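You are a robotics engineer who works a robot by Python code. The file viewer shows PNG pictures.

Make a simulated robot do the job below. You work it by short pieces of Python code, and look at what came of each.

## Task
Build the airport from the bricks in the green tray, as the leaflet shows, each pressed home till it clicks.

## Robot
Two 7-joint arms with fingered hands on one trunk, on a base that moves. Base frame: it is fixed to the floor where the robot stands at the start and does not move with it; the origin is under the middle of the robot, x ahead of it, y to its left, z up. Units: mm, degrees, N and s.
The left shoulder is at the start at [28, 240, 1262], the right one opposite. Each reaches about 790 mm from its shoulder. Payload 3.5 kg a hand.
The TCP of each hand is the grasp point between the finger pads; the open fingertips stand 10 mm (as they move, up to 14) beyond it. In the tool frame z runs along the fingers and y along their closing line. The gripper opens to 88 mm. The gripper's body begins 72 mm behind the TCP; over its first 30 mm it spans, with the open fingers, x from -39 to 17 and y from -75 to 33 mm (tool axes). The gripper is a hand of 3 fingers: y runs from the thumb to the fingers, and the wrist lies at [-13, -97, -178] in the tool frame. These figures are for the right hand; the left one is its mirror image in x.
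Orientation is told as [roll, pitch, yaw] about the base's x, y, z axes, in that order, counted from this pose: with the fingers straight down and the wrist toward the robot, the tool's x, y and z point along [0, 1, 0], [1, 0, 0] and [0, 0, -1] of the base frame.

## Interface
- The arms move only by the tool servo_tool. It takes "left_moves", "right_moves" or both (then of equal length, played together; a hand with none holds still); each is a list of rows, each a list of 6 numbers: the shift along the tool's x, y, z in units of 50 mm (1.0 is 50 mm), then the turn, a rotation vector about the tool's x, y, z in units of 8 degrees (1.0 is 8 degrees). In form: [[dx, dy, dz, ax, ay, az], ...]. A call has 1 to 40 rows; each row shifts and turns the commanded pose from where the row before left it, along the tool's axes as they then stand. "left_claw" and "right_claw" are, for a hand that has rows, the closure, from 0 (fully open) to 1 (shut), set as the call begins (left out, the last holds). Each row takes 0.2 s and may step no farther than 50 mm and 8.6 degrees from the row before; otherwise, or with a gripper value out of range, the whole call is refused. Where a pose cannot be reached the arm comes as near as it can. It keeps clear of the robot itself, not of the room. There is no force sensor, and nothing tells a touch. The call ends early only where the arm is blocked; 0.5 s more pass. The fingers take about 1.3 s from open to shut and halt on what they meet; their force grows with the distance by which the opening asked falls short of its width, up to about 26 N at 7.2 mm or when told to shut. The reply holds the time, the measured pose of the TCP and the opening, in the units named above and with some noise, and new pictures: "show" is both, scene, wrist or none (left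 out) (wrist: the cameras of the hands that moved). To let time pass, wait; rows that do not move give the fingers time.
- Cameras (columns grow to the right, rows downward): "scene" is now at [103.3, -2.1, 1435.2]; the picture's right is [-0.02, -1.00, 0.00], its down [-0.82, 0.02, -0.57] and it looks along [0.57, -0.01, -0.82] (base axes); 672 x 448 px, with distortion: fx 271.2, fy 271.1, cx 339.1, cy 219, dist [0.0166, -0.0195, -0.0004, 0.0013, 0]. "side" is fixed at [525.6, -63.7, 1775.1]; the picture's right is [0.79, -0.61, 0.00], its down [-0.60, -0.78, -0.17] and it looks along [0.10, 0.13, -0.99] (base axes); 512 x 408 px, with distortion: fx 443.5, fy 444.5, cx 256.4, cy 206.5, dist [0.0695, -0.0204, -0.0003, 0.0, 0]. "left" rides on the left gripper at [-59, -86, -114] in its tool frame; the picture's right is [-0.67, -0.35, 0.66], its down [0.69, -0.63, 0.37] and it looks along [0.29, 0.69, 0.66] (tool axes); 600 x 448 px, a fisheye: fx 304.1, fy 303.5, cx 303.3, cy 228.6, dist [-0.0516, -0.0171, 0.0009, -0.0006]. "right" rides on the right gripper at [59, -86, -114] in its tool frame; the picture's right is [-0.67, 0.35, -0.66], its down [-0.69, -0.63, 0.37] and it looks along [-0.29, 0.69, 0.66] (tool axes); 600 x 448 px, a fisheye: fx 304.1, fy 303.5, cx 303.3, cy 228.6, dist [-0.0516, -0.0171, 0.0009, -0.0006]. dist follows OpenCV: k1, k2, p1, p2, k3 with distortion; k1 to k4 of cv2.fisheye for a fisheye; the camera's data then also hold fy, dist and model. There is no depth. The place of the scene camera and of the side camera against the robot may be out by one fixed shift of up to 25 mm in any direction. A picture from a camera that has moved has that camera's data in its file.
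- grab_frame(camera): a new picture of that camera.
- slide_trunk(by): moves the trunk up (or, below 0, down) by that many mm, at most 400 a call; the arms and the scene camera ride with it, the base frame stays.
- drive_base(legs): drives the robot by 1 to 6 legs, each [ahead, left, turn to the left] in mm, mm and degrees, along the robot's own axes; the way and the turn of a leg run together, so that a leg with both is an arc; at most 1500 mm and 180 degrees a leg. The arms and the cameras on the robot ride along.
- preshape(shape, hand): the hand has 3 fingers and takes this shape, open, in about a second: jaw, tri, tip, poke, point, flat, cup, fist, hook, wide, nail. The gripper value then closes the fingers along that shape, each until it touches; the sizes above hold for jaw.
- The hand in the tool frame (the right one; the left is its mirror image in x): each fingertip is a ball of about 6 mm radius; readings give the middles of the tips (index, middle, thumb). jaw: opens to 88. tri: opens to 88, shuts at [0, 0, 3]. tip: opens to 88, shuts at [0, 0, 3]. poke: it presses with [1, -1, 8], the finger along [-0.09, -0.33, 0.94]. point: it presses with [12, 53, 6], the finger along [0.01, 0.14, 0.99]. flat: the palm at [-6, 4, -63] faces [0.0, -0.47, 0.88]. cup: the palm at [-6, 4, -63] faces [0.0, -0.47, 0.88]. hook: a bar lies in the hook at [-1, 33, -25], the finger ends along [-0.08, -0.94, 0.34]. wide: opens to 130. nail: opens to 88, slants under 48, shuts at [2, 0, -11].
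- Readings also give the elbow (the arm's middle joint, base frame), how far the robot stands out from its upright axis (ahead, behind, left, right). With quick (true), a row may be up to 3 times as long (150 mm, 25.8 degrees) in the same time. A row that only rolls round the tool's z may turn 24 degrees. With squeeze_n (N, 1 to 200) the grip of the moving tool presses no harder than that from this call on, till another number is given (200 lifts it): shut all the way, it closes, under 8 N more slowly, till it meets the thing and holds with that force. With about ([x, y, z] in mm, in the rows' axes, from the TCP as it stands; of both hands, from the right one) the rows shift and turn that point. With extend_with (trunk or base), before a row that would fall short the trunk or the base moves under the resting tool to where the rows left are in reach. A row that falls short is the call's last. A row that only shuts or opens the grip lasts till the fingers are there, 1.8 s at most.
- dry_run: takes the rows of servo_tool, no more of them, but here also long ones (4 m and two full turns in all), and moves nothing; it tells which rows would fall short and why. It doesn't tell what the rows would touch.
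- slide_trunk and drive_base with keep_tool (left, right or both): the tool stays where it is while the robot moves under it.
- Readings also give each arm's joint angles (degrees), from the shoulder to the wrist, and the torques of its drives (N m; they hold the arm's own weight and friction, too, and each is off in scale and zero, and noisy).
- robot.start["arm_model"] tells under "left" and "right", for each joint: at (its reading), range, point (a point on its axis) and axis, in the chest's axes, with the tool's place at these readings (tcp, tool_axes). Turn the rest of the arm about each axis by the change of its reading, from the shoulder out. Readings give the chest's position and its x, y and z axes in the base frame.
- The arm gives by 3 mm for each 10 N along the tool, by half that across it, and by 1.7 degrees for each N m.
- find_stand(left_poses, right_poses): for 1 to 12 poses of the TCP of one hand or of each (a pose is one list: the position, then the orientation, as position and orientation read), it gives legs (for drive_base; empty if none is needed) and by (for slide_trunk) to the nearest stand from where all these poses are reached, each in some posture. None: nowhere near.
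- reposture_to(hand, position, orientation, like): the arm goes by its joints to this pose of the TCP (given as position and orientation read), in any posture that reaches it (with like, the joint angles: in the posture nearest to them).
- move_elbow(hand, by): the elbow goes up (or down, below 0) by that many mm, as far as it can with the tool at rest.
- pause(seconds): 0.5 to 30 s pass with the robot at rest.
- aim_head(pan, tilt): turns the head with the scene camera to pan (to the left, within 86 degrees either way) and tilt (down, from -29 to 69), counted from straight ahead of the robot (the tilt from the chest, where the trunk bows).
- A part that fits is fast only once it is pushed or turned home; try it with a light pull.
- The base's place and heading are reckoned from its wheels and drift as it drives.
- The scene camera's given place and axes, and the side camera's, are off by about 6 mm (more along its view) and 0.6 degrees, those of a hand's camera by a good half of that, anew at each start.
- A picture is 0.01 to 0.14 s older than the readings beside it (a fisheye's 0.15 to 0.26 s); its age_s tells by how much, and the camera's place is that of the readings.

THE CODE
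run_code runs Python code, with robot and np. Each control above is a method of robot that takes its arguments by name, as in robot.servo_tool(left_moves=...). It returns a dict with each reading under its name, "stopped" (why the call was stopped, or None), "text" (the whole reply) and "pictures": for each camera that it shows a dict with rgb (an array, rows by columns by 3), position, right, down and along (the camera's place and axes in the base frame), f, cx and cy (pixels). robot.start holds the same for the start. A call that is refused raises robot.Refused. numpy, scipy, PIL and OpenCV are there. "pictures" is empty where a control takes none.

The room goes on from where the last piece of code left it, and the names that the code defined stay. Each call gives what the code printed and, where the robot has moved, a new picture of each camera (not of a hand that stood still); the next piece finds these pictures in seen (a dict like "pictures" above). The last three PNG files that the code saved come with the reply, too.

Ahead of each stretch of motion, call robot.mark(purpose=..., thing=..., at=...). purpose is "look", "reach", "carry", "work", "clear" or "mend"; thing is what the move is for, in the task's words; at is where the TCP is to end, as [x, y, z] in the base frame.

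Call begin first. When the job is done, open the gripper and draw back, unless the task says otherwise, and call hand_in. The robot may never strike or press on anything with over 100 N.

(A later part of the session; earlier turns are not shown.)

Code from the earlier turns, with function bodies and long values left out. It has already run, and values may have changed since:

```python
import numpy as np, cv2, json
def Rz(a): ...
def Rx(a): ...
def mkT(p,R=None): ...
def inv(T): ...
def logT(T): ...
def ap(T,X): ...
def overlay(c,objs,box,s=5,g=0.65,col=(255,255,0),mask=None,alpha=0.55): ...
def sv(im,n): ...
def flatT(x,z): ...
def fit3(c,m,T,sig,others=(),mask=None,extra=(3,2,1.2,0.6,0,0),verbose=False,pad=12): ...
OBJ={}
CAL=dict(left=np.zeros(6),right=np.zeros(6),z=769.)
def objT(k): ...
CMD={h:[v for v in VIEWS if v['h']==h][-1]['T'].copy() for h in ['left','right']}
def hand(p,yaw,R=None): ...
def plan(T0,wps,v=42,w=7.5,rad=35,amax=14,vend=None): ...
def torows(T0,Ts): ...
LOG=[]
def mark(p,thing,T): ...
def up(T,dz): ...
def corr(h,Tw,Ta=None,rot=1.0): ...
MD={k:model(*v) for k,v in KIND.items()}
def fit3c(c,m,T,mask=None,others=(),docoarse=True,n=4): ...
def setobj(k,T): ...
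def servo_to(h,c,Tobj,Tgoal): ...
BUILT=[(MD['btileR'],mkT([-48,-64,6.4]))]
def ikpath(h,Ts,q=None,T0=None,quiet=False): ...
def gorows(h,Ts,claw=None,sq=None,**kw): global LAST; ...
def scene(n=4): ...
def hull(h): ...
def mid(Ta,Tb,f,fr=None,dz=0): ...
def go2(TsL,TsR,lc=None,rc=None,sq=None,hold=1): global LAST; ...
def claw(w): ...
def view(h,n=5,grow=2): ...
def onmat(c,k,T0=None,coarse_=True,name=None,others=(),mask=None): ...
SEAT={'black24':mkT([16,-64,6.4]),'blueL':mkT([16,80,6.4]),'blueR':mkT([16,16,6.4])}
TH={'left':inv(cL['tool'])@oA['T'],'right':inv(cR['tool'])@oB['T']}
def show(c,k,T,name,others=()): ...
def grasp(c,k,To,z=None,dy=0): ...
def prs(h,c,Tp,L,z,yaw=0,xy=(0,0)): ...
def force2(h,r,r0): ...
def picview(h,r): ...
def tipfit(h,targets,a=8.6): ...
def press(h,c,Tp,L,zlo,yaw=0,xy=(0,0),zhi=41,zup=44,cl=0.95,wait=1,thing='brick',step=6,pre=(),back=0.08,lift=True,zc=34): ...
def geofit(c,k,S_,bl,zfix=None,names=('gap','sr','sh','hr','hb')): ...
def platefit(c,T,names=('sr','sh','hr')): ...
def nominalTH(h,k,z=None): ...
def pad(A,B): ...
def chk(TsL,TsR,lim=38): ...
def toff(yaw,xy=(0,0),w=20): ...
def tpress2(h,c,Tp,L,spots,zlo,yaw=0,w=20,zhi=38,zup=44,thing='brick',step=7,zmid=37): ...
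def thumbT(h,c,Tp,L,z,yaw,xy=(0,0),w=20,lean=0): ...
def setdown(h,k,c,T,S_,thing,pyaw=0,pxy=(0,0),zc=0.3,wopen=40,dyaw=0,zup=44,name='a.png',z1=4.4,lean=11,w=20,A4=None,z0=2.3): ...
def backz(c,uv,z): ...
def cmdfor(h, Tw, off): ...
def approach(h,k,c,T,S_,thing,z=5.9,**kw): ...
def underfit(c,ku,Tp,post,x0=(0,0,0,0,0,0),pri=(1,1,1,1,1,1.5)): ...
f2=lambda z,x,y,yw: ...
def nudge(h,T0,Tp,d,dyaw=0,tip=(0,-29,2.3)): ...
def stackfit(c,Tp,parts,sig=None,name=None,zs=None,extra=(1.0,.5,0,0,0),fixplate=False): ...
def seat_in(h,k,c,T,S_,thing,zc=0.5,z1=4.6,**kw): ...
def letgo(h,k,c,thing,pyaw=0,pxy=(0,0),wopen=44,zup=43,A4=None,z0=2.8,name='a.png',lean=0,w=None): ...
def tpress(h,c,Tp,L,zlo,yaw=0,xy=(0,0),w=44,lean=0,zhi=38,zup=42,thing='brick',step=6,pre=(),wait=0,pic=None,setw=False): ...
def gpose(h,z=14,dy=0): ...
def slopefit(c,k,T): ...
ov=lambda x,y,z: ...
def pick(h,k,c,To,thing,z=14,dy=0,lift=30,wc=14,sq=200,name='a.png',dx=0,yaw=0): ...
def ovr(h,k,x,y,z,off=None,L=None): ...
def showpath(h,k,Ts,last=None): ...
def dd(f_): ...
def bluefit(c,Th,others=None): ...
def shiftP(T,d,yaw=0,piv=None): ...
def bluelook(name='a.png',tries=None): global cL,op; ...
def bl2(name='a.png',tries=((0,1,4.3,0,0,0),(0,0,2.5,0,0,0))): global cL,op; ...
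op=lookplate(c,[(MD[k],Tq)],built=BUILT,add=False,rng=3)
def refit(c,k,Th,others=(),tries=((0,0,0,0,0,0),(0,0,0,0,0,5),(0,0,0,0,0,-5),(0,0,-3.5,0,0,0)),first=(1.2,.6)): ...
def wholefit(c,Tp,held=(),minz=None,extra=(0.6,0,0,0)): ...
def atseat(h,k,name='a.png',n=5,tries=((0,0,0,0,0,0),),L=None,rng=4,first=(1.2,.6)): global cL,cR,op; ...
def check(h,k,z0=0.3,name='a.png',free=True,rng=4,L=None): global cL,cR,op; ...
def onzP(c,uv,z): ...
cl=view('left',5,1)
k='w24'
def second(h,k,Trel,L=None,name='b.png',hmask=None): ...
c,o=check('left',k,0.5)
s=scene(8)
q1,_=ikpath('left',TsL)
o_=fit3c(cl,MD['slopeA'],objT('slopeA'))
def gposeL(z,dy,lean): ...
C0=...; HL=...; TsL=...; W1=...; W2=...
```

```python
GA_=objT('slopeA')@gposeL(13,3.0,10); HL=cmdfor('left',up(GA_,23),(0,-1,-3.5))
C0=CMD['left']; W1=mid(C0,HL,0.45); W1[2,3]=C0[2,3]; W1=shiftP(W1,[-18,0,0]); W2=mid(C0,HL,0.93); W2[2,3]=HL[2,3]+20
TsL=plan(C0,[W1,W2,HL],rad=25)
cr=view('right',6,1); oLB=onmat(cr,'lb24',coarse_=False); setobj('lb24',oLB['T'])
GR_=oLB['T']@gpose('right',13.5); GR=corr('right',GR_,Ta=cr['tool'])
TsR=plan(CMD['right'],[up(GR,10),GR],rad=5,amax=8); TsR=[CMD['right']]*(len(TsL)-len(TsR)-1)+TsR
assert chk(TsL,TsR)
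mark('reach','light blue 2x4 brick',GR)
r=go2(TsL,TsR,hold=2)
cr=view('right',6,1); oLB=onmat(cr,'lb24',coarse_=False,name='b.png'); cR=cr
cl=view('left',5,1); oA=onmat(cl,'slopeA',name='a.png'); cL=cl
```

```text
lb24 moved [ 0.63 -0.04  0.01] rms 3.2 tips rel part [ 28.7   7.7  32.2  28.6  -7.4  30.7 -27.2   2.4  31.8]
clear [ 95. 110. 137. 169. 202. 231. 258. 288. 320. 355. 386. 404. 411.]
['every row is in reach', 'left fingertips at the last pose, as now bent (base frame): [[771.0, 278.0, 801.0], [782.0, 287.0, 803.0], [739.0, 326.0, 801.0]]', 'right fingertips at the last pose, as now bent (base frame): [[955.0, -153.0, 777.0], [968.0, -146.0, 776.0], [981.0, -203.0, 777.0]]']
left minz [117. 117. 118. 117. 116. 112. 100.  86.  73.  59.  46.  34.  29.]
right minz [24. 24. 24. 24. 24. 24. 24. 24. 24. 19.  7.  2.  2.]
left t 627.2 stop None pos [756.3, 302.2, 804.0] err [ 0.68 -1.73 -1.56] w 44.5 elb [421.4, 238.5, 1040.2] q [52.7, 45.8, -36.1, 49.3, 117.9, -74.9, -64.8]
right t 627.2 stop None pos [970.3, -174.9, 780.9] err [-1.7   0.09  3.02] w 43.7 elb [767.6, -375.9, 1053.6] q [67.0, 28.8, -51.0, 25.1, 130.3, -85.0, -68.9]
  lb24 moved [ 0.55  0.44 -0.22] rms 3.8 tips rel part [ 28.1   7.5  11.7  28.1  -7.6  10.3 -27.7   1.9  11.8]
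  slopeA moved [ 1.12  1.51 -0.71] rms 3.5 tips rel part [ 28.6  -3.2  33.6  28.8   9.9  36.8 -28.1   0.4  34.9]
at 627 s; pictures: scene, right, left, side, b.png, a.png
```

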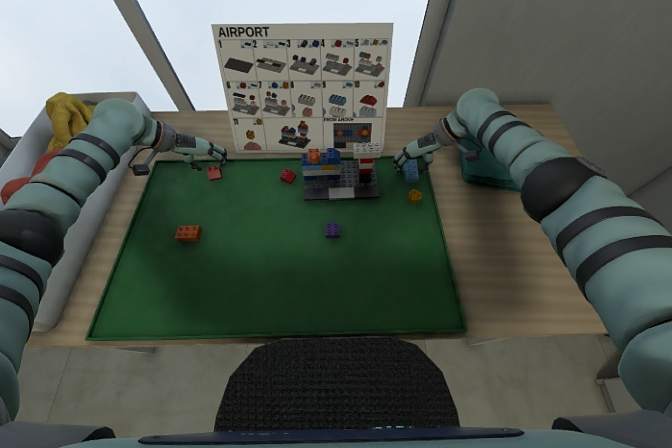

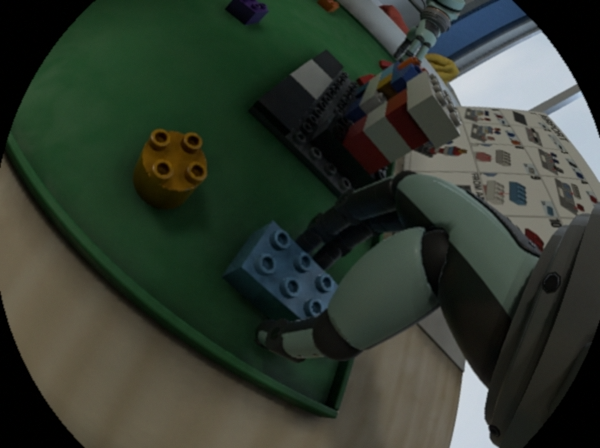

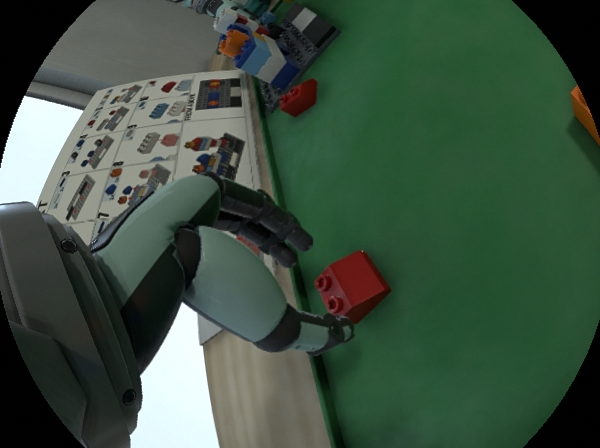

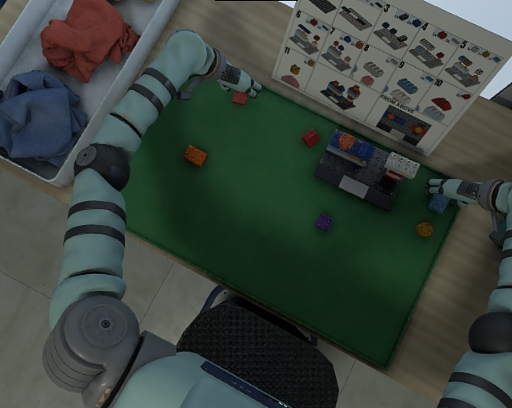

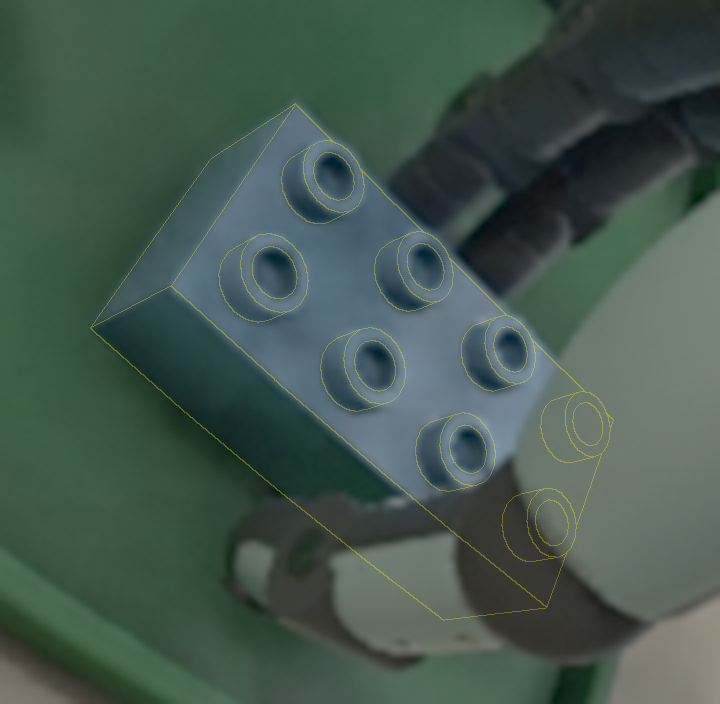

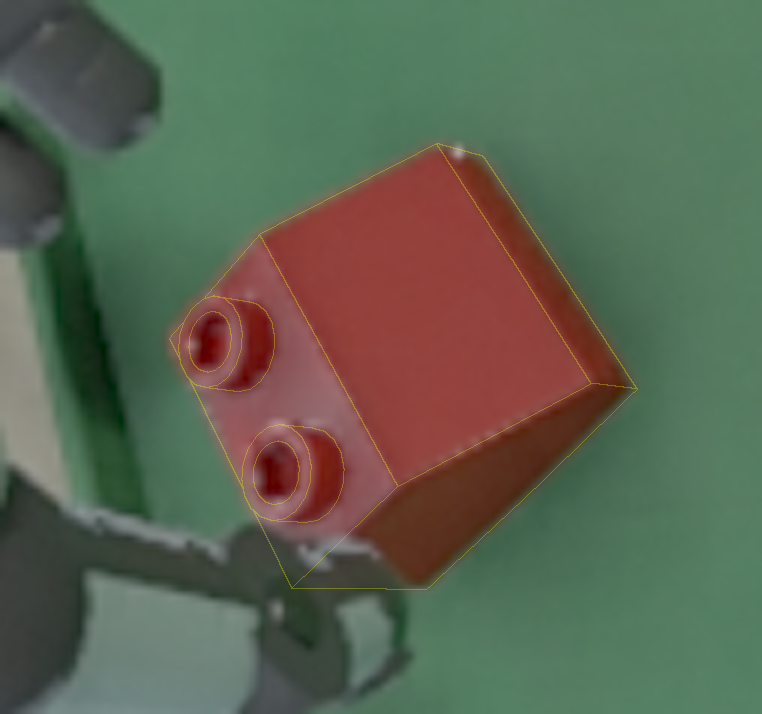

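```python
k='lb24'; setobj(k,oLB['T']); setobj('slopeA',oA['T'])
TH['right']=inv(cR['tool'])@oLB['T']
G2=CMD['right'].copy(); TsR=[G2]*5+plan(G2,[up(G2,32)],v=16,amax=8)
GA_=objT('slopeA')@gposeL(13.5,2.6,10); GA=corr('left',GA_,Ta=cL['tool'])
TsL=plan(CMD['left'],[up(GA,10),GA],rad=5,amax=6); TsL=[CMD['left']]*(len(TsR)-len(TsL))+TsL
assert chk(TsL,TsR)
mark('carry','light blue 2x4 brick',up(G2,32))
r=go2(TsL,TsR,rc=claw(14),sq=12,hold=2)
c=view('right',4,1); Tb=refit(c,k,TH['right'],tries=((0,0,0,0,0,0),(0,0,-3,0,0,0))); TH['right']=inv(c['tool'])@Tb; show(c,k,Tb,'a.png')
cl=view('left',5,1); oA=onmat(cl,'slopeA',name='b.png',coarse_=False); cL=cl
```

```text
clear [411. 411. 411. 411. 411. 411. 411. 412. 412.]
['every row is in reach', 'left fingertips at the last pose, as now bent (base frame): [[771.0, 279.0, 776.0], [782.0, 287.0, 778.0], [740.0, 327.0, 777.0]]', 'right fingertips at the last pose, as now bent (base frame): [[955.0, -153.0, 809.0], [968.0, -147.0, 808.0], [981.0, -203.0, 809.0]]']
left minz [29. 29. 29. 29. 29. 25. 16.  7.  4.]
right minz [ 2.  2.  2.  2.  2.  7. 18. 30. 34.]
left t 630.6 stop None pos [758.1, 304.0, 779.8] err [ 2.21 -0.5  -1.1 ] w 44.5 elb [441.4, 228.2, 1032.1] q [54.6, 41.2, -35.5, 39.2, 118.5, -76.4, -71.2]
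right t 630.6 stop None pos [970.5, -177.5, 812.6] err [-1.5  -2.51  2.72] w 26.0 elb [775.2, -406.9, 1060.7] q [66.3, 34.6, -51.1, 37.2, 130.0, -86.2, -60.2]
 refit [-0.85 -1.16  1.18 -0.34 -0.77 -0.09] [2.9, 2.9] tips [ 19.4   7.4  10.6  19.4  -6.4  10.1 -19.9   2.8  10.5]
  slopeA moved [-1.87 -0.02 -0.01] rms 3.7 tips rel part [ 30.1  -1.4   8.5  30.5  11.8  11.4 -26.5   3.1   9.9]
at 631 s; pictures: scene, right, left, side, a.png, b.png
```

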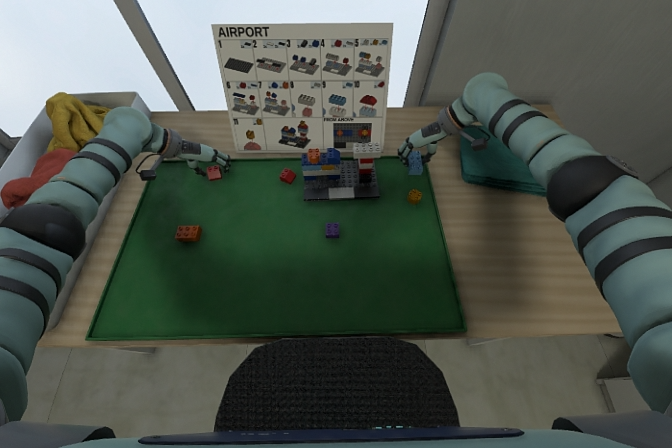

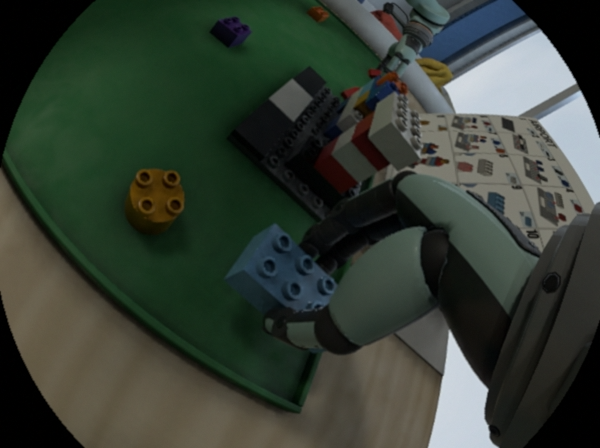

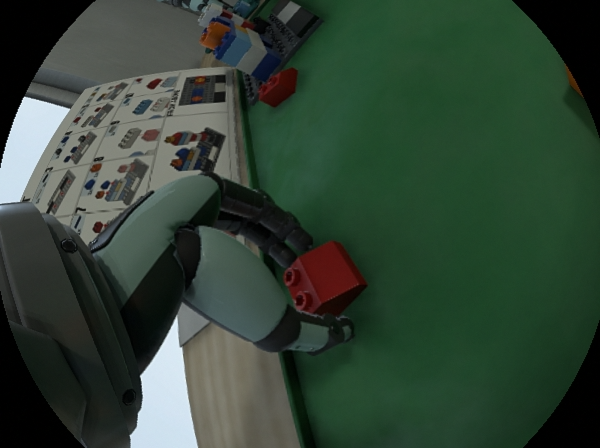

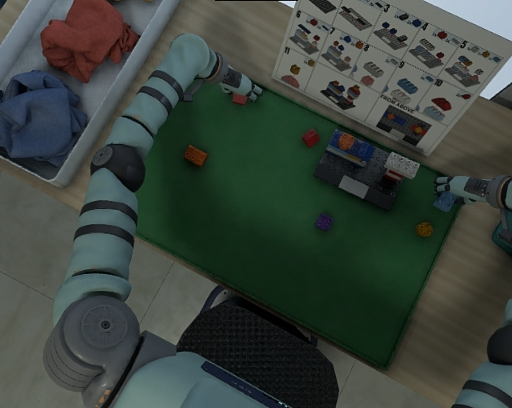

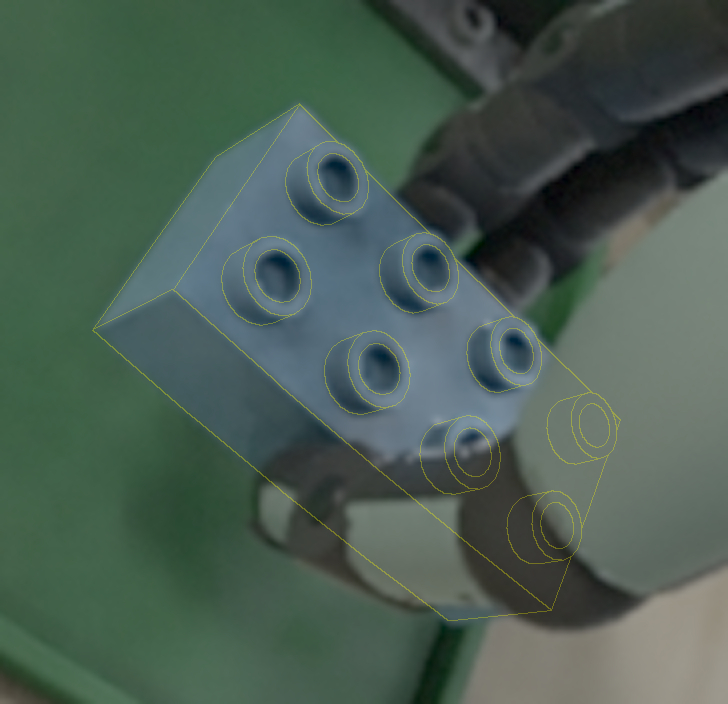

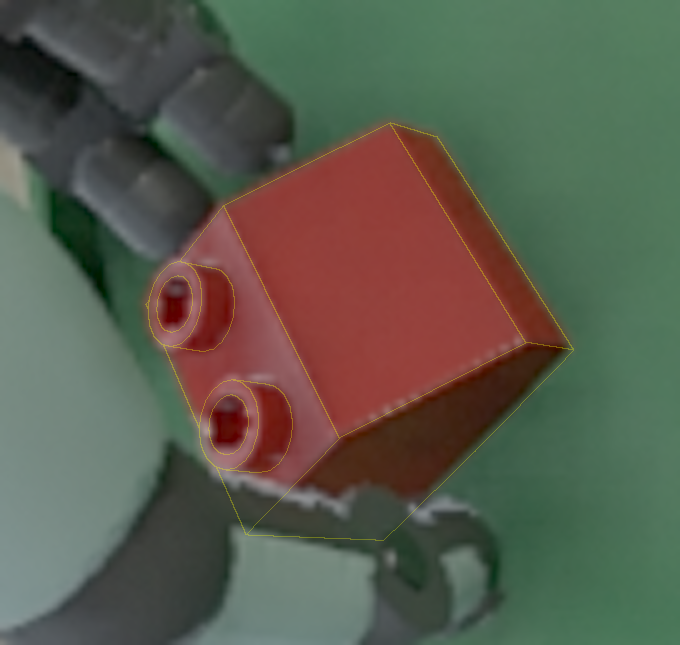

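```python
A=ovr('right',k,0,0,14,off=(-1.8,-1.8,3.4)); C0=CMD['right']
W1=mid(C0,A,0.22,0.4); W1[2,3]=A[2,3]+11; W2=mid(C0,A,0.92); W2[2,3]=A[2,3]+10
TsR=plan(C0,[W1,W2,A],rad=16,v=30,amax=11,vend=9); showpath('right',k,TsR)
print([round(logT(inv(objT('plate'))@T_@TH['right'])[5]) for T_ in TsR])
To=oA['T']; GA_=To@gposeL(13.3,2.4,10); GA=corr('left',GA_,Ta=cL['tool']); TH['left']=inv(GA_)@To
TsL=[GA]*5+plan(GA,[up(GA,32)],v=14,amax=7)
assert chk(TsL,TsR)
mark('carry','light blue 2x4 brick',A)
r=go2(TsL,TsR,lc=claw(14),sq=11,hold=2)
cl=view('left',4,1); Tb=refit(cl,'slopeA',TH['left'],tries=((0,0,0,0,0,0),(0,0,-3,0,0,0))); TH['left']=inv(cl['tool'])@Tb; show(cl,'slopeA',Tb,'b.png'); cL=cl
c,T,S_=atseat('right',k,tries=((0,0,0,0,0,0),(0,0,-2,0,0,0)))
```

```text
[[18, -188, 36], [18, -185, 48], [18, -179, 69], [18, -173, 89], [18, -167, 110], [18, -158, 123], [18, -143, 124], [18, -128, 124], [18, -113, 123], [18, -98, 123], [18, -83, 123], [18, -72, 120], [18, -66, 115], [18, -63, 113]]
[83, 78, 71, 64, 56, 49, 41, 34, 26, 19, 11, 5, 2, 0]
clear [412. 409. 406. 405. 406. 403. 390. 378. 368. 359. 343. 322. 309. 303.]
['every row is in reach', 'left fingertips at the last pose, as now bent (base frame): [[768.0, 279.0, 808.0], [779.0, 287.0, 810.0], [737.0, 327.0, 809.0]]', 'right fingertips at the last pose, as now bent (base frame): [[931.0, -48.0, 892.0], [937.0, -60.0, 892.0], [898.0, -70.0, 893.0]]']
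left minz [ 4.  4.  4.  4.  4.  9. 20. 31. 36. 36. 36. 36. 36. 36.]
right minz [ 40.  52.  73.  93. 114. 127. 128. 127. 127. 127. 127. 124. 119. 117.]
left t 634.5 stop None pos [754.9, 303.8, 812.7] err [ 1.7  -0.95 -0.41] w 25.9 elb [424.9, 239.1, 1042.7] q [53.6, 45.6, -35.4, 48.1, 118.7, -78.0, -64.1]
right t 634.5 stop None pos [918.3, -61.2, 894.5] err [-0.78 -2.22  1.95] w 13.0 elb [792.7, -394.3, 1131.4] q [81.6, 39.8, -78.1, 85.5, 69.5, -75.3, 92.9]
 refit [-0.86 -0.31  0.42  0.36 -1.21  0.62] [2.7, 2.7] tips [ 19.7  -3.6   8.2  19.4  11.   11.1 -20.    0.7  11.3]
 plate search [ 1. -1.  0.] [875.45 -13.65 764.91   0.    -0.08  26.38] rms 3.12
 whole [-0.07  0.05 -0.07  0.1   0.25 -0.11] 3.32
 refit [ 13.77  -4.48 -12.12  -1.58  -8.6    7.72] [8.5, 8.3] tips [  6.1  10.8  21.7   3.9  -2.1  22.3 -20.    9.1  26.7]
 rel seat [13.14 -2.99  3.38 -1.43 -9.06  7.93] | by hold [-0.08  0.95 14.51  0.16 -0.44  0.22]
 FAR from the hold: TH kept
at 635 s; pictures: scene, right, left, side, b.png, a.png
```

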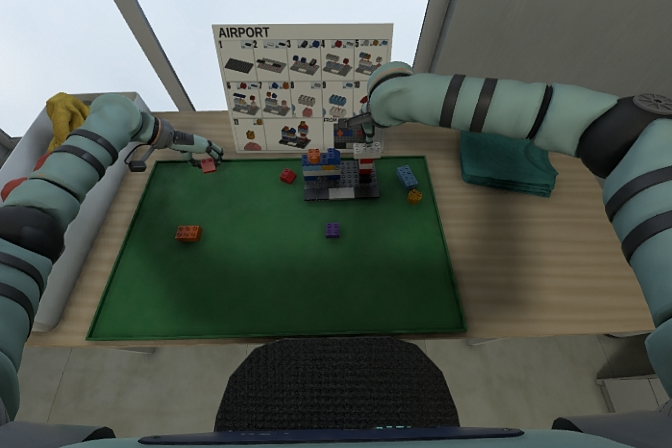

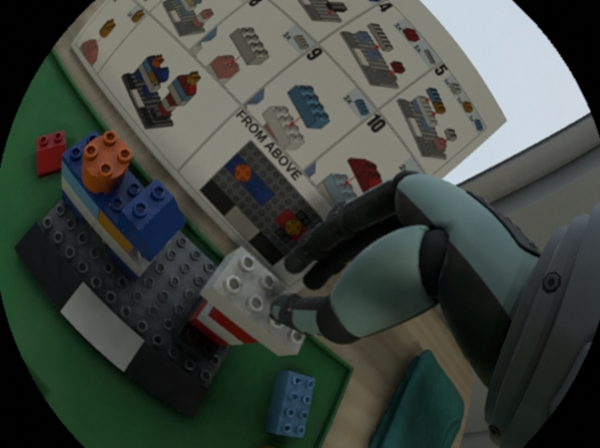

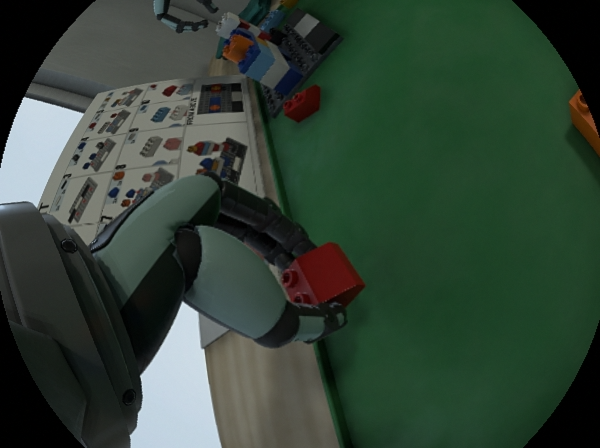

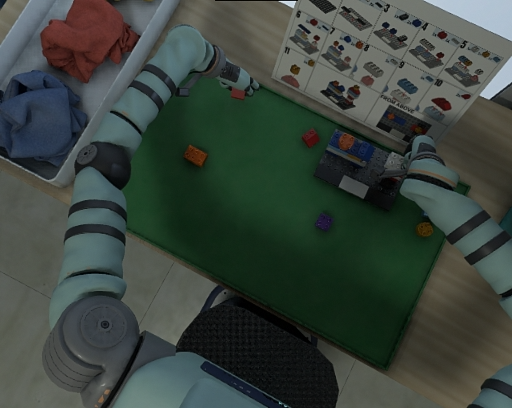

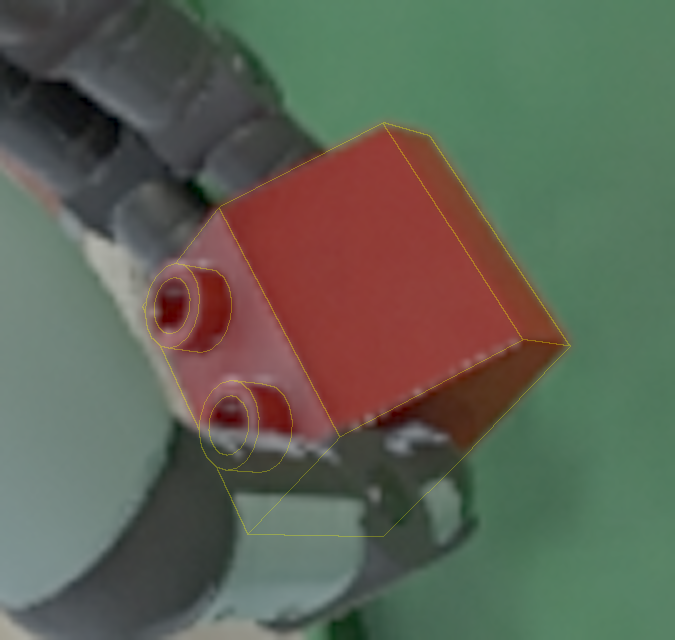

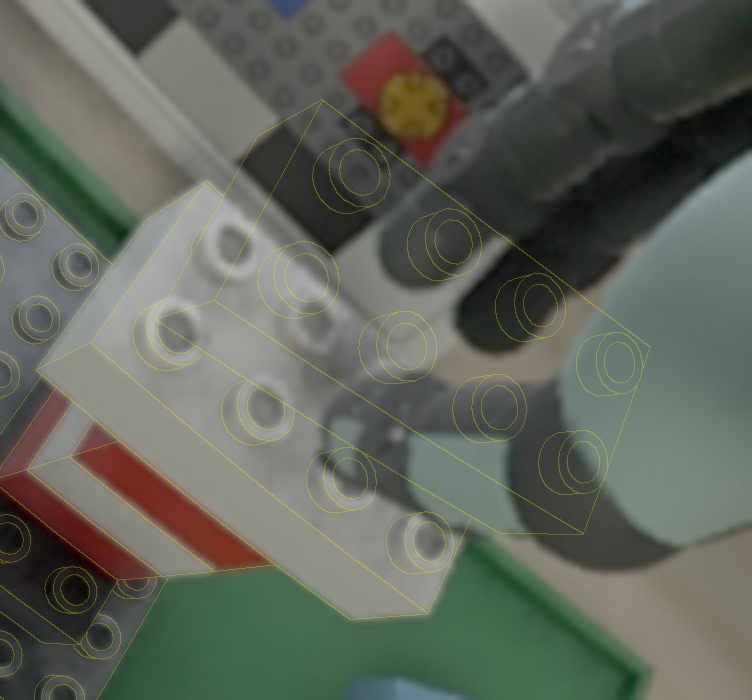

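```python
cDrop=c
PA=flatT([655,0,-85],CAL['z']); Gd=cmdfor('left',PA@mkT([0,0,0.3])@inv(TH['left']),(0.8,-1,-2.5))
C0=CMD['left']; W1=mid(C0,Gd,0.15); W1[2,3]=C0[2,3]+8; W2=mid(C0,Gd,0.95); W2[2,3]=Gd[2,3]+24
TsL=plan(C0,[W1,W2,up(Gd,9)],rad=18,v=38,amax=10,vend=8); showpath('left','slopeA',TsL)
print('slopeB in plate',logT(inv(objT('plate'))@objT('slopeB'))[:2])
ok=chk(TsL+[Gd],[CMD['right']]); ikpath('left',[W1,W2,Gd]); assert ok
mark('carry','red slope',Gd)
r=gorows('left',TsL+[TsL[-1]]*2)
cl=view('left',4,1); Tb=refit(cl,'slopeA',TH['left'],tries=((0,0,0,0,0,0),(0,0,-3,0,0,0))); TH['left']=inv(cl['tool'])@Tb; show(cl,'slopeA',Tb,'b.png'); cL=cl
print(logT(inv(PA)@Tb))
```

```text
[[25, 336, 35], [14, 325, 38], [-3, 307, 41], [-27, 282, 40], [-52, 256, 38], [-76, 231, 36], [-101, 205, 34], [-126, 180, 32], [-150, 154, 29], [-169, 134, 28], [-182, 121, 23], [-189, 114, 15], [-192, 111, 12]]
slopeB in plate [ 13.54 140.08]
clear [298. 285. 265. 241. 219. 192. 169. 152. 143. 142. 146. 152. 155. 161.]
['every row is in reach', 'left fingertips at the last pose, as now bent (base frame): [[654.0, -19.0, 773.0], [668.0, -18.0, 775.0], [655.0, 20.0, 775.0]]', 'right fingertips at the last pose, as now bent (base frame): [[926.0, -50.0, 891.0], [932.0, -63.0, 892.0], [905.0, -67.0, 893.0]]']
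left minz [37. 40. 43. 42. 39. 37. 35. 33. 30. 29. 24. 16. 13.  4.]
right minz [117. 117. 117. 117. 117. 117. 117. 117. 117. 117. 117. 117. 117. 117.]
left q [ 40.  43. -51. 104.  99. -74. -43.] e 0.1 max 0.2 elbow uvz [437.  47. 981.] wrist [ 612. -180.  961.]
left t 637.7 stop None pos [656.4, -1.8, 786.1] err [ 0.8  -1.47 -4.6 ] w 25.9 tips [[-5.3, 18.4, 3.4], [9.5, 17.9, 3.0], [-1.1, -21.4, 1.8]] tq [9.72, 5.5, 3.69, 4.33, 0.18, 0.46, -0.02]
 refit [-0.61 -0.65  0.53  0.54  0.29  1.03] [2.2, 2.2] tips [ 20.2  -3.2   7.8  20.2  11.3  10.6 -19.4   1.8  10.7]
[-0.27 -0.13  7.53  1.2   0.66  0.91]
at 638 s; pictures: scene, left, side, b.png
```

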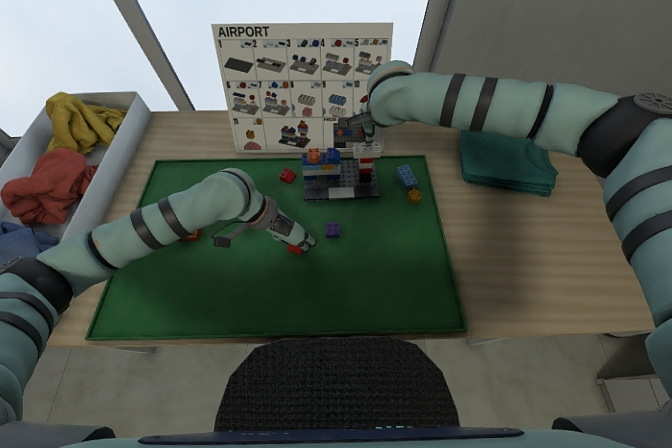

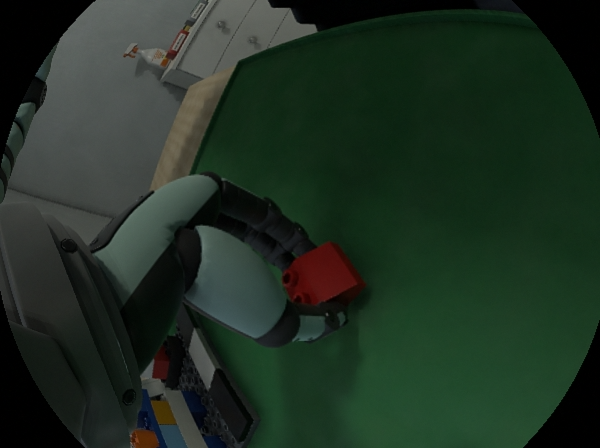

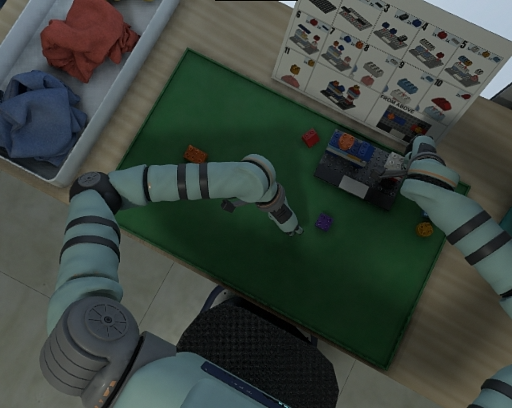

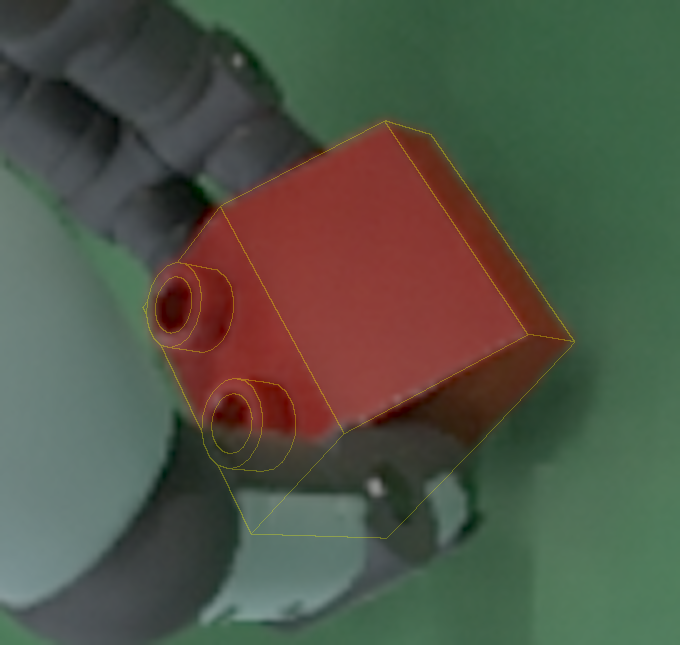

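```python
Gd=servo_to('left',cl,Tb,PA@mkT([0,0,-0.3],Rz(0.9))); mark('carry','red slope',Gd)
r=gorows('left',[mid(CMD['left'],Gd,0.6),Gd,Gd]); setobj('slopeA',PA@mkT([0,0,0],Rz(0.9)))
s=scene(8); s['mask']=np.ones(s['rgb'].shape[:2],bool)
p=onzP(s,(406.5,174.5),CAL['z']+20); best=None
for yw in (115,125,135):
    o_=fit3(s,MD['lb24'],flatT([p[0],p[1],yw],CAL['z']),0.7,(),None,extra=(1.5,.8,.4,0,0),pad=8); print(logT(o_['T'])[[0,1,5]],round(o_['rms'],2))
    if best is None or o_['rms']<best['rms']: best=o_
o_=fit3c(cDrop,MD['lb24'],best['T']); print('hand cam',logT(o_['T'])[[0,1,5]],o_['rms']); show(cDrop,'lb24',o_['T'],'b.png')
oY=fit3(s,MD['yround'],objT('yround'),0.7,(),None,extra=(1.5,.8,.4,0,0),pad=8); print('yround',logT(oY['T'])[[0,1,5]],oY['rms'],OBJ['yround'])
sv(overlay(s,[(MD['lb24'],o_['T']),(MD['yround'],oY['T'])],(385,150,440,215),14,alpha=.25,g=0.7),'a.png')
print('yround in lb24 frame',logT(inv(o_['T'])@oY['T'])[:2])
```

```text
left t 639.2 stop None pos [658.0, -0.3, 777.6] err [ 2.01  0.12 -5.26] w 25.4 tips [[-5.3, 18.4, 3.4], [9.7, 17.4, 3.3], [-1.1, -21.4, 1.8]] tq [8.77, 6.68, 2.9, 3.61, 0.03, 0.02, -0.03]
[ 946.85 -171.82  130.77] 5.48
[ 946.7  -172.06  130.64] 5.39
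[ 946.71 -172.07  130.48] 5.4
hand cam [ 947.33 -172.05  131.27] 2.783529442916861
yround [ 894.31 -207.53  -18.62] 5.996019455354269 [ 893.46 -207.02  -18.51]
yround in lb24 frame [ 8.31 63.26]
at 639 s; pictures: scene, left, side, b.png, a.png
```

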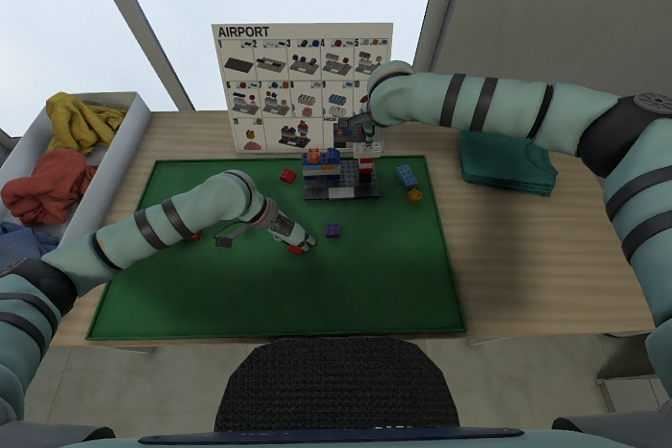

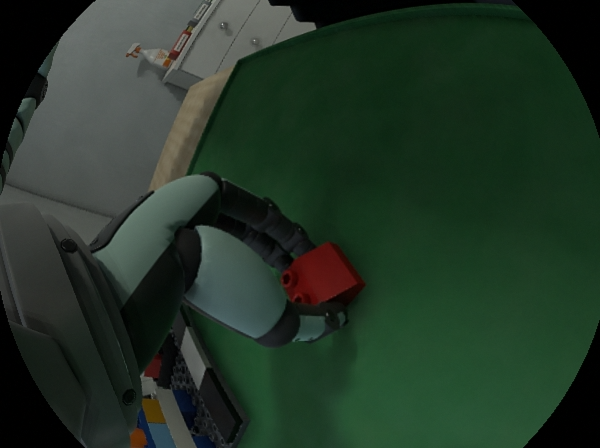

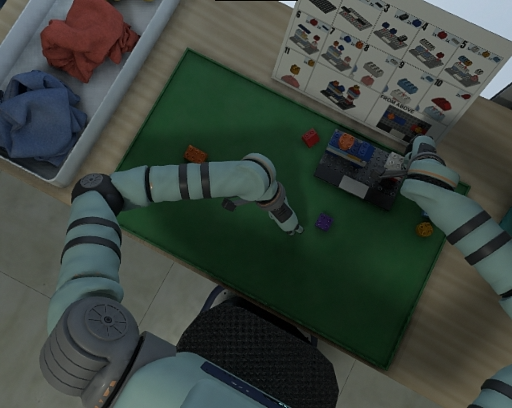

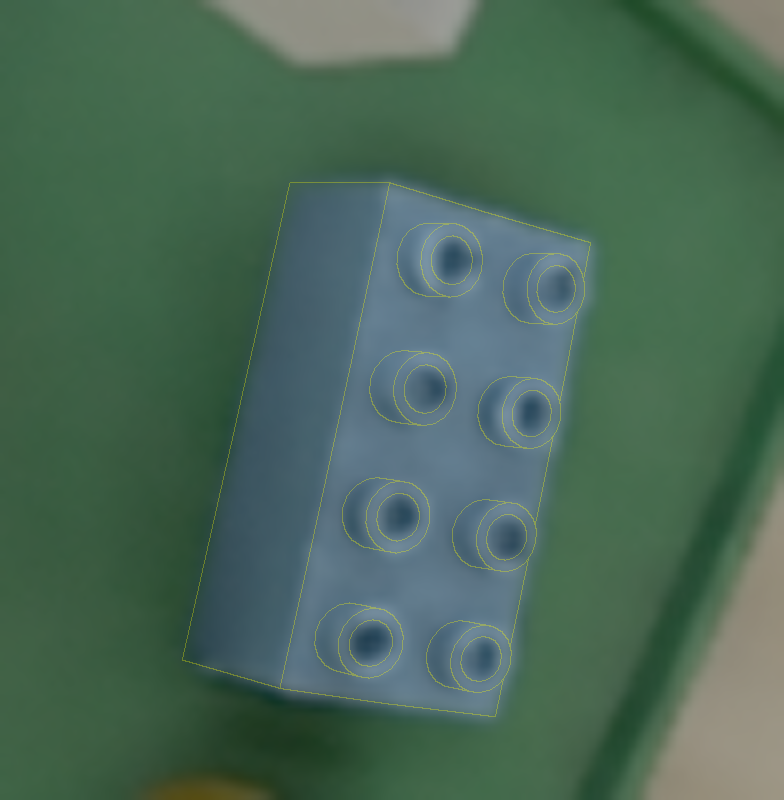

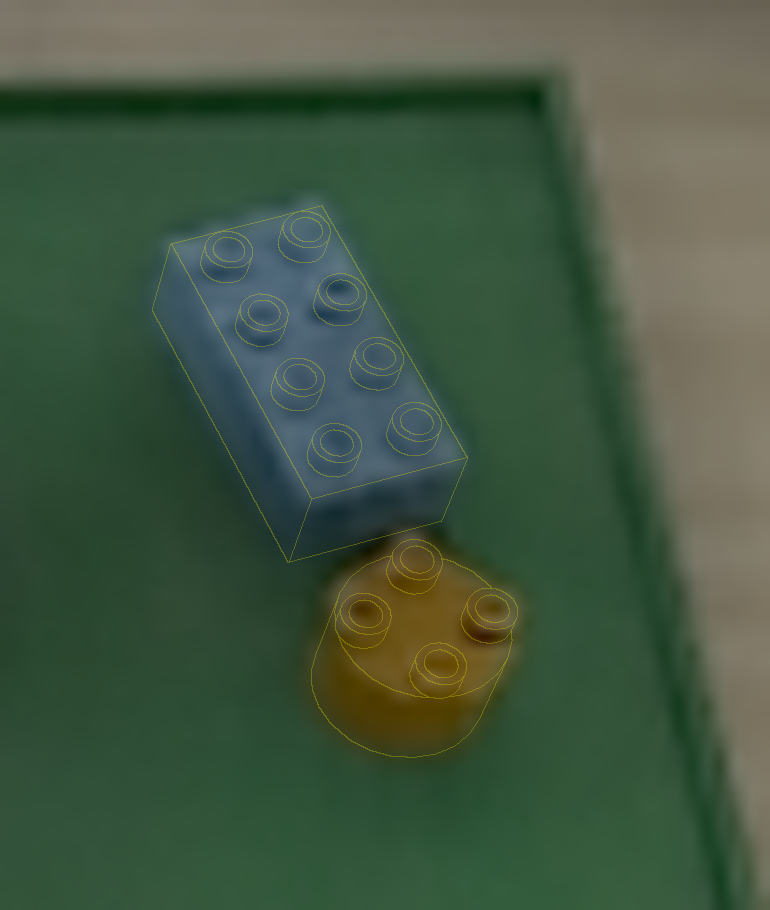

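```python
setobj('lb24',o_['T'])
seenT=set()
for h_,Cm,r_ in LOG:
    t_=r_['time_s']
    if t_>330 and t_<640:
        both=sum(1 for a_,b_,c_ in LOG if c_['time_s']==t_)==2
        if t_ in seenT: continue
        seenT.add(t_)
        if both: print(t_,'both',r_['left_width'],r_['right_width'],'| prev',pw)
    pw=(r_['left_width'],r_['right_width'])
for lean in (0,-6,-10,6):
    GR_=objT('lb24')@hand([0.3,1.5,13.5],0,Rx(lean)); HR=cmdfor('right',up(GR_,23),(-1.5,-1.5,2.5))
    C0=CMD['right']; W1=mid(C0,HR,0.7,0.6); W1[2,3]=C0[2,3]; W2=mid(C0,HR,0.97); W2[2,3]=HR[2,3]+22
    TsR=plan(C0,[W1,W2,HR],rad=16)
    print(lean,robot.dry_run(right_moves=torows(C0,TsR+[up(HR,-23)]))['text'].split('\n')[0]); ikpath('right',[W1,W2,HR,up(HR,-23)])
```

```text
330.5 both 21.7 54.3 | prev (23.7, 55.4)
337.7 both 44.0 50.6 | prev (22.7, 50.8)
339.2 both 19.9 51.7 | prev (44.0, 50.6)
356.5 both 17.6 6.3 | prev (17.7, 73.4)
358.3 both 17.5 43.9 | prev (17.6, 6.3)
359.2 both 17.6 43.9 | prev (17.5, 43.9)
361.7 both 39.1 20.6 | prev (17.6, 43.9)
387.3 both 46.1 15.4 | prev (7.8, 20.6)
389.1 both 46.1 40.1 | prev (46.1, 15.4)
390.1 both 46.1 40.1 | prev (46.1, 40.1)
392.4 both 17.6 19.4 | prev (46.1, 40.1)
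412.0 both 15.5 43.0 | prev (14.9, 21.6)
416.9 both 14.9 43.0 | prev (15.5, 43.0)
418.2 both 15.9 22.9 | prev (14.9, 43.0)
440.8 both 33.8 20.0 | prev (17.4, 20.0)
451.7 both 34.1 43.2 | prev (33.8, 22.0)
452.9 both 20.9 43.2 | prev (34.1, 43.2)
474.2 both 44.3 22.7 | prev (43.9, 43.2)
477.9 both 44.3 22.3 | prev (44.3, 22.7)
489.3 both 23.5 43.7 | prev (44.3, 43.6)
493.9 both 22.9 43.7 | prev (23.5, 43.7)
576.9 both 42.2 20.3 | prev (27.1, 43.7)
609.7 both 42.2 43.7 | prev (42.2, 43.7)
627.2 both 44.5 43.7 | prev (44.5, 43.7)
630.6 both 44.5 26.0 | prev (44.5, 43.7)
634.5 both 25.9 13.0 | prev (44.5, 26.0)
0 right hand would fall short: row 18 (row 18: the arm is stretched; short by 16.0 mm and 0.0 degrees; the last pose is in reach with the trunk moved by -100.0 mm; with extend_with the robot looks for a place from which the rows are in reach)
right q [  74.   19.  -63.    5.  146. -101.  -86.] e 12.1 max 12.1 elbow uvz [ 556. -599. 1064.] wrist [ 821. -633.  957.]
-6 every row is in reach
right q [ 67.  30. -60.  29. 139. -89. -84.] e 0.1 max 0.2 elbow uvz [ 542. -666. 1052.] wrist [ 812. -645.  955.]
-10 every row is in reach
right q [ 65.  35. -60.  39. 137. -82. -85.] e 0.0 max 0.2 elbow uvz [ 532. -693. 1049.] wrist [ 800. -648.  954.]
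6 right hand would fall short: row 16, 17, 18 (row 16: the arm is stretched; short by 15.0 mm and 4.0 degrees; the last pose is in reach with the trunk moved by -100.0 mm; with extend_with the robot looks for a place from which the rows are in reach)
right q [  75.   20.  -76.   17.  159. -104.  -81.] e 77.0 max 77.0 elbow uvz [ 555. -602. 1062.] wrist [ 821. -580.  956.]
at 639 s; pictures: scene, side
```

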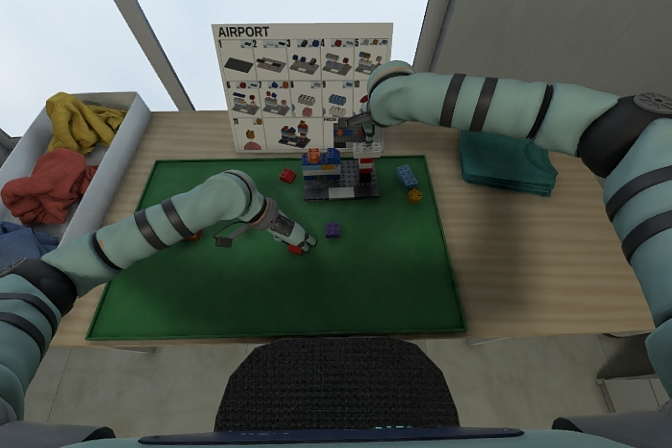

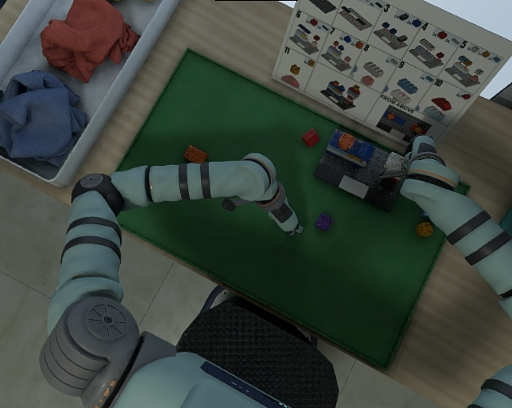

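```python
def gposeR(z,dy,lean): return hand([0.3,1.5+dy,z],0,Rx(lean))
GR_=objT('lb24')@gposeR(13.5,0,-7); HR=cmdfor('right',up(GR_,23),(-1.5,-1.5,2.5))
C0=CMD['right']; W1=mid(C0,HR,0.75,0.55); W1[2,3]=C0[2,3]; W2=mid(C0,HR,0.99,0.97); W2[2,3]=HR[2,3]+22
TsR=plan(C0,[W1,W2,HR],rad=14)
print([np.round(ap(inv(objT('plate'))@T_,[0,0,0])).astype(int).tolist() for T_ in TsR])
HL=cmdfor('left',objT('slopeB')@gpose('left',13+23,3.0),(0,-1.5,-2))
C0=CMD['left']; W1=up(C0,30); W2=mid(C0,HL,0.85); W2[2,3]=HL[2,3]+16
TsL=[C0,C0]+plan(C0,[W1,W2,HL],rad=14)
print([np.round(ap(inv(objT('plate'))@T_,[0,0,0])).astype(int).tolist() for T_ in TsL])
# least gap between each hand's hull and the built model
def modelgap(h,Ts,extra=()):
    Hh=hull(h); s_=1 if h=='right' else -1
    Hh=np.vstack([Hh[:8],Hh[12:],[[5*s_,29,3,7],[-9*s_,29,3,7],[0,-29,3,7],[5*s_,40,-25,10],[-9*s_,40,-25,10],[0,-38,-25,10],[0,35,-55,16],[0,-40,-55,18]]])
    out=[]
    for T_ in Ts:
        P_=ap(inv(objT('plate'))@T_,Hh[:,:3]); g=1e9
        for m_,L_ in list(BUILT)+list(extra):
            q=ap(inv(L_),P_); hs=np.array([8*m_['nx'],8*m_['ny'],(m_['h']+4.3)/2]); q=np.abs(q-[0,0,hs[2]])-hs
            g=min(g,(np.linalg.norm(np.maximum(q,0),axis=1)-Hh[:,3]).min())
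        out.append(g)
    return np.round(out)
print('gap R',modelgap('right',TsR+[up(HR,-23)]),'gap L',modelgap('left',TsL+[up(HL,-23)]))
ok=chk(TsL,TsR); print(ok)
```

```text
[[19, -63, 126], [17, -69, 126], [15, -78, 126], [13, -89, 126], [11, -100, 126], [8, -111, 126], [6, -122, 126], [4, -132, 126], [1, -143, 126], [0, -149, 117], [-1, -153, 105], [-2, -158, 93], [-3, -162, 81], [-4, -167, 70], [-5, -171, 59], [-5, -173, 44], [-5, -173, 34]]
[[-191, 109, 17], [-191, 109, 17], [-191, 109, 27], [-188, 109, 45], [-174, 112, 48], [-156, 115, 48], [-138, 118, 49], [-121, 120, 50], [-103, 123, 50], [-85, 126, 51], [-68, 129, 52], [-50, 132, 53], [-32, 135, 53], [-15, 138, 53], [1, 140, 45], [11, 142, 40], [15, 143, 38]]
gap R [13. 14. 13. 11. 10. 10. 10. 14. 19. 19. 19. 15. 17. 21. 25. 30. 34. 35.] gap L [115. 115. 115. 116. 105.  84.  65.  47.  32.  26.  26.  12.   2.   4.   9.  16.  20.  19.]
clear [159. 160. 160. 160. 169. 187. 213. 209. 201. 194. 186. 185. 193. 204. 217. 227. 231.]
['every row is in reach', 'left fingertips at the last pose, as now bent (base frame): [[845.0, 115.0, 800.0], [845.0, 130.0, 800.0], [806.0, 118.0, 800.0]]', 'right fingertips at the last pose, as now bent (base frame): [[934.0, -166.0, 798.0], [944.0, -157.0, 801.0], [955.0, -182.0, 800.0]]']
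left minz [ 6.  6. 15. 33. 37. 37. 38. 38. 39. 40. 41. 42. 43. 43. 36. 31. 29.]
right minz [117. 117. 117. 117. 117. 116. 116. 116. 115. 105.  94.  82.  70.  59.  48.  33.  24.]
True
at 639 s; pictures: scene, side
```

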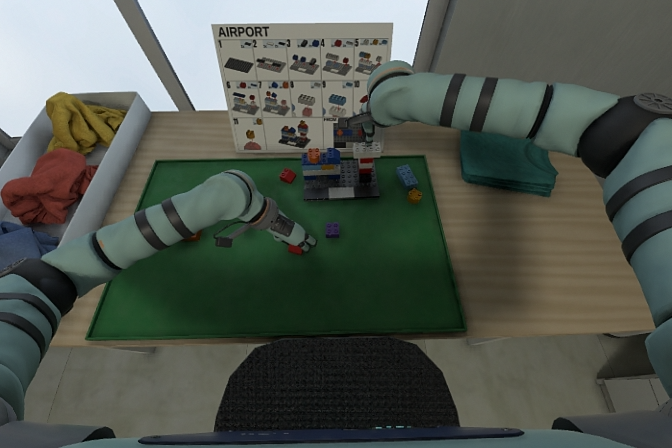

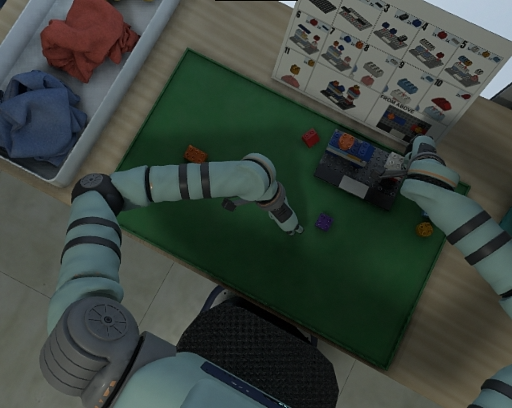

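```python
C0=CMD['left']; W1=up(C0,30); W2=shiftP(mid(C0,HL,0.72,0.95),[0,16,0]); W2[2,3]=HL[2,3]+16
TsL=[C0,C0]+plan(C0,[W1,W2,HL],rad=14)
gl=modelgap('left',TsL); print(gl,[np.round(ap(inv(objT('plate'))@T_,[0,0,0])).astype(int).tolist() for T_ in TsL])
assert gl.min()>=15 and chk(TsL,TsR)
mark('mend','light blue 2x4 brick',HR)
r=go2(TsL,TsR,lc=claw(44),rc=claw(44),sq=200,hold=2)
cr=view('right',6,1); oLB=onmat(cr,'lb24',name='b.png'); cR=cr
cl=view('left',5,1); oB=onmat(cl,'slopeB',name='a.png'); cL=cl
```

```text
[115. 115. 115. 117. 109.  93.  77.  62.  48.  37.  32.  30.  32.  27.  21.  17.  17.  20.] [[-191, 109, 17], [-191, 109, 17], [-191, 109, 26], [-189, 109, 44], [-178, 112, 47], [-165, 116, 48], [-152, 120, 49], [-138, 123, 49], [-125, 127, 50], [-112, 130, 51], [-99, 134, 51], [-85, 138, 52], [-72, 141, 53], [-59, 145, 53], [-45, 148, 54], [-17, 146, 47], [6, 144, 41], [15, 143, 38]]
clear [159. 160. 160. 160. 171. 190. 215. 223. 215. 208. 202. 198. 201. 211. 220. 225. 229. 231.]
['every row is in reach', 'left fingertips at the last pose, as now bent (base frame): [[845.0, 115.0, 800.0], [845.0, 130.0, 800.0], [806.0, 118.0, 800.0]]', 'right fingertips at the last pose, as now bent (base frame): [[934.0, -166.0, 798.0], [944.0, -157.0, 801.0], [955.0, -182.0, 800.0]]']
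left minz [ 6.  6. 15. 33. 37. 37. 38. 38. 39. 39. 40. 41. 42. 43. 44. 38. 32. 29.]
right minz [117. 117. 117. 117. 117. 116. 116. 116. 115. 105.  94.  82.  70.  59.  48.  33.  24.  24.]
left t 644.0 stop None pos [825.7, 117.5, 800.7] err [-0.07 -3.48 -3.36] w 43.3 elb [442.4, 185.8, 978.7] q [48.1, 31.1, -40.4, 80.0, 55.0, -67.9, 38.8]
right t 644.0 stop None pos [945.0, -173.5, 802.3] err [-2.51 -2.19  2.24] w 42.0 elb [773.7, -414.6, 1056.7] q [65.3, 36.3, -56.9, 43.1, 135.8, -87.5, -77.2]
  lb24 moved [ 0.26  0.79 -0.38] rms 3.4 tips rel part [ 28.2   7.1  30.9  28.6  -8.8  33.5 -27.4   0.5  32.3]
  slopeB moved [-0.74  0.32 -1.35] rms 3.0 tips rel part [ 29.3  -5.6  30.8  28.9   9.6  31.4 -27.3  -1.   31. ]
at 644 s; pictures: scene, right, left, side, b.png, a.png
```

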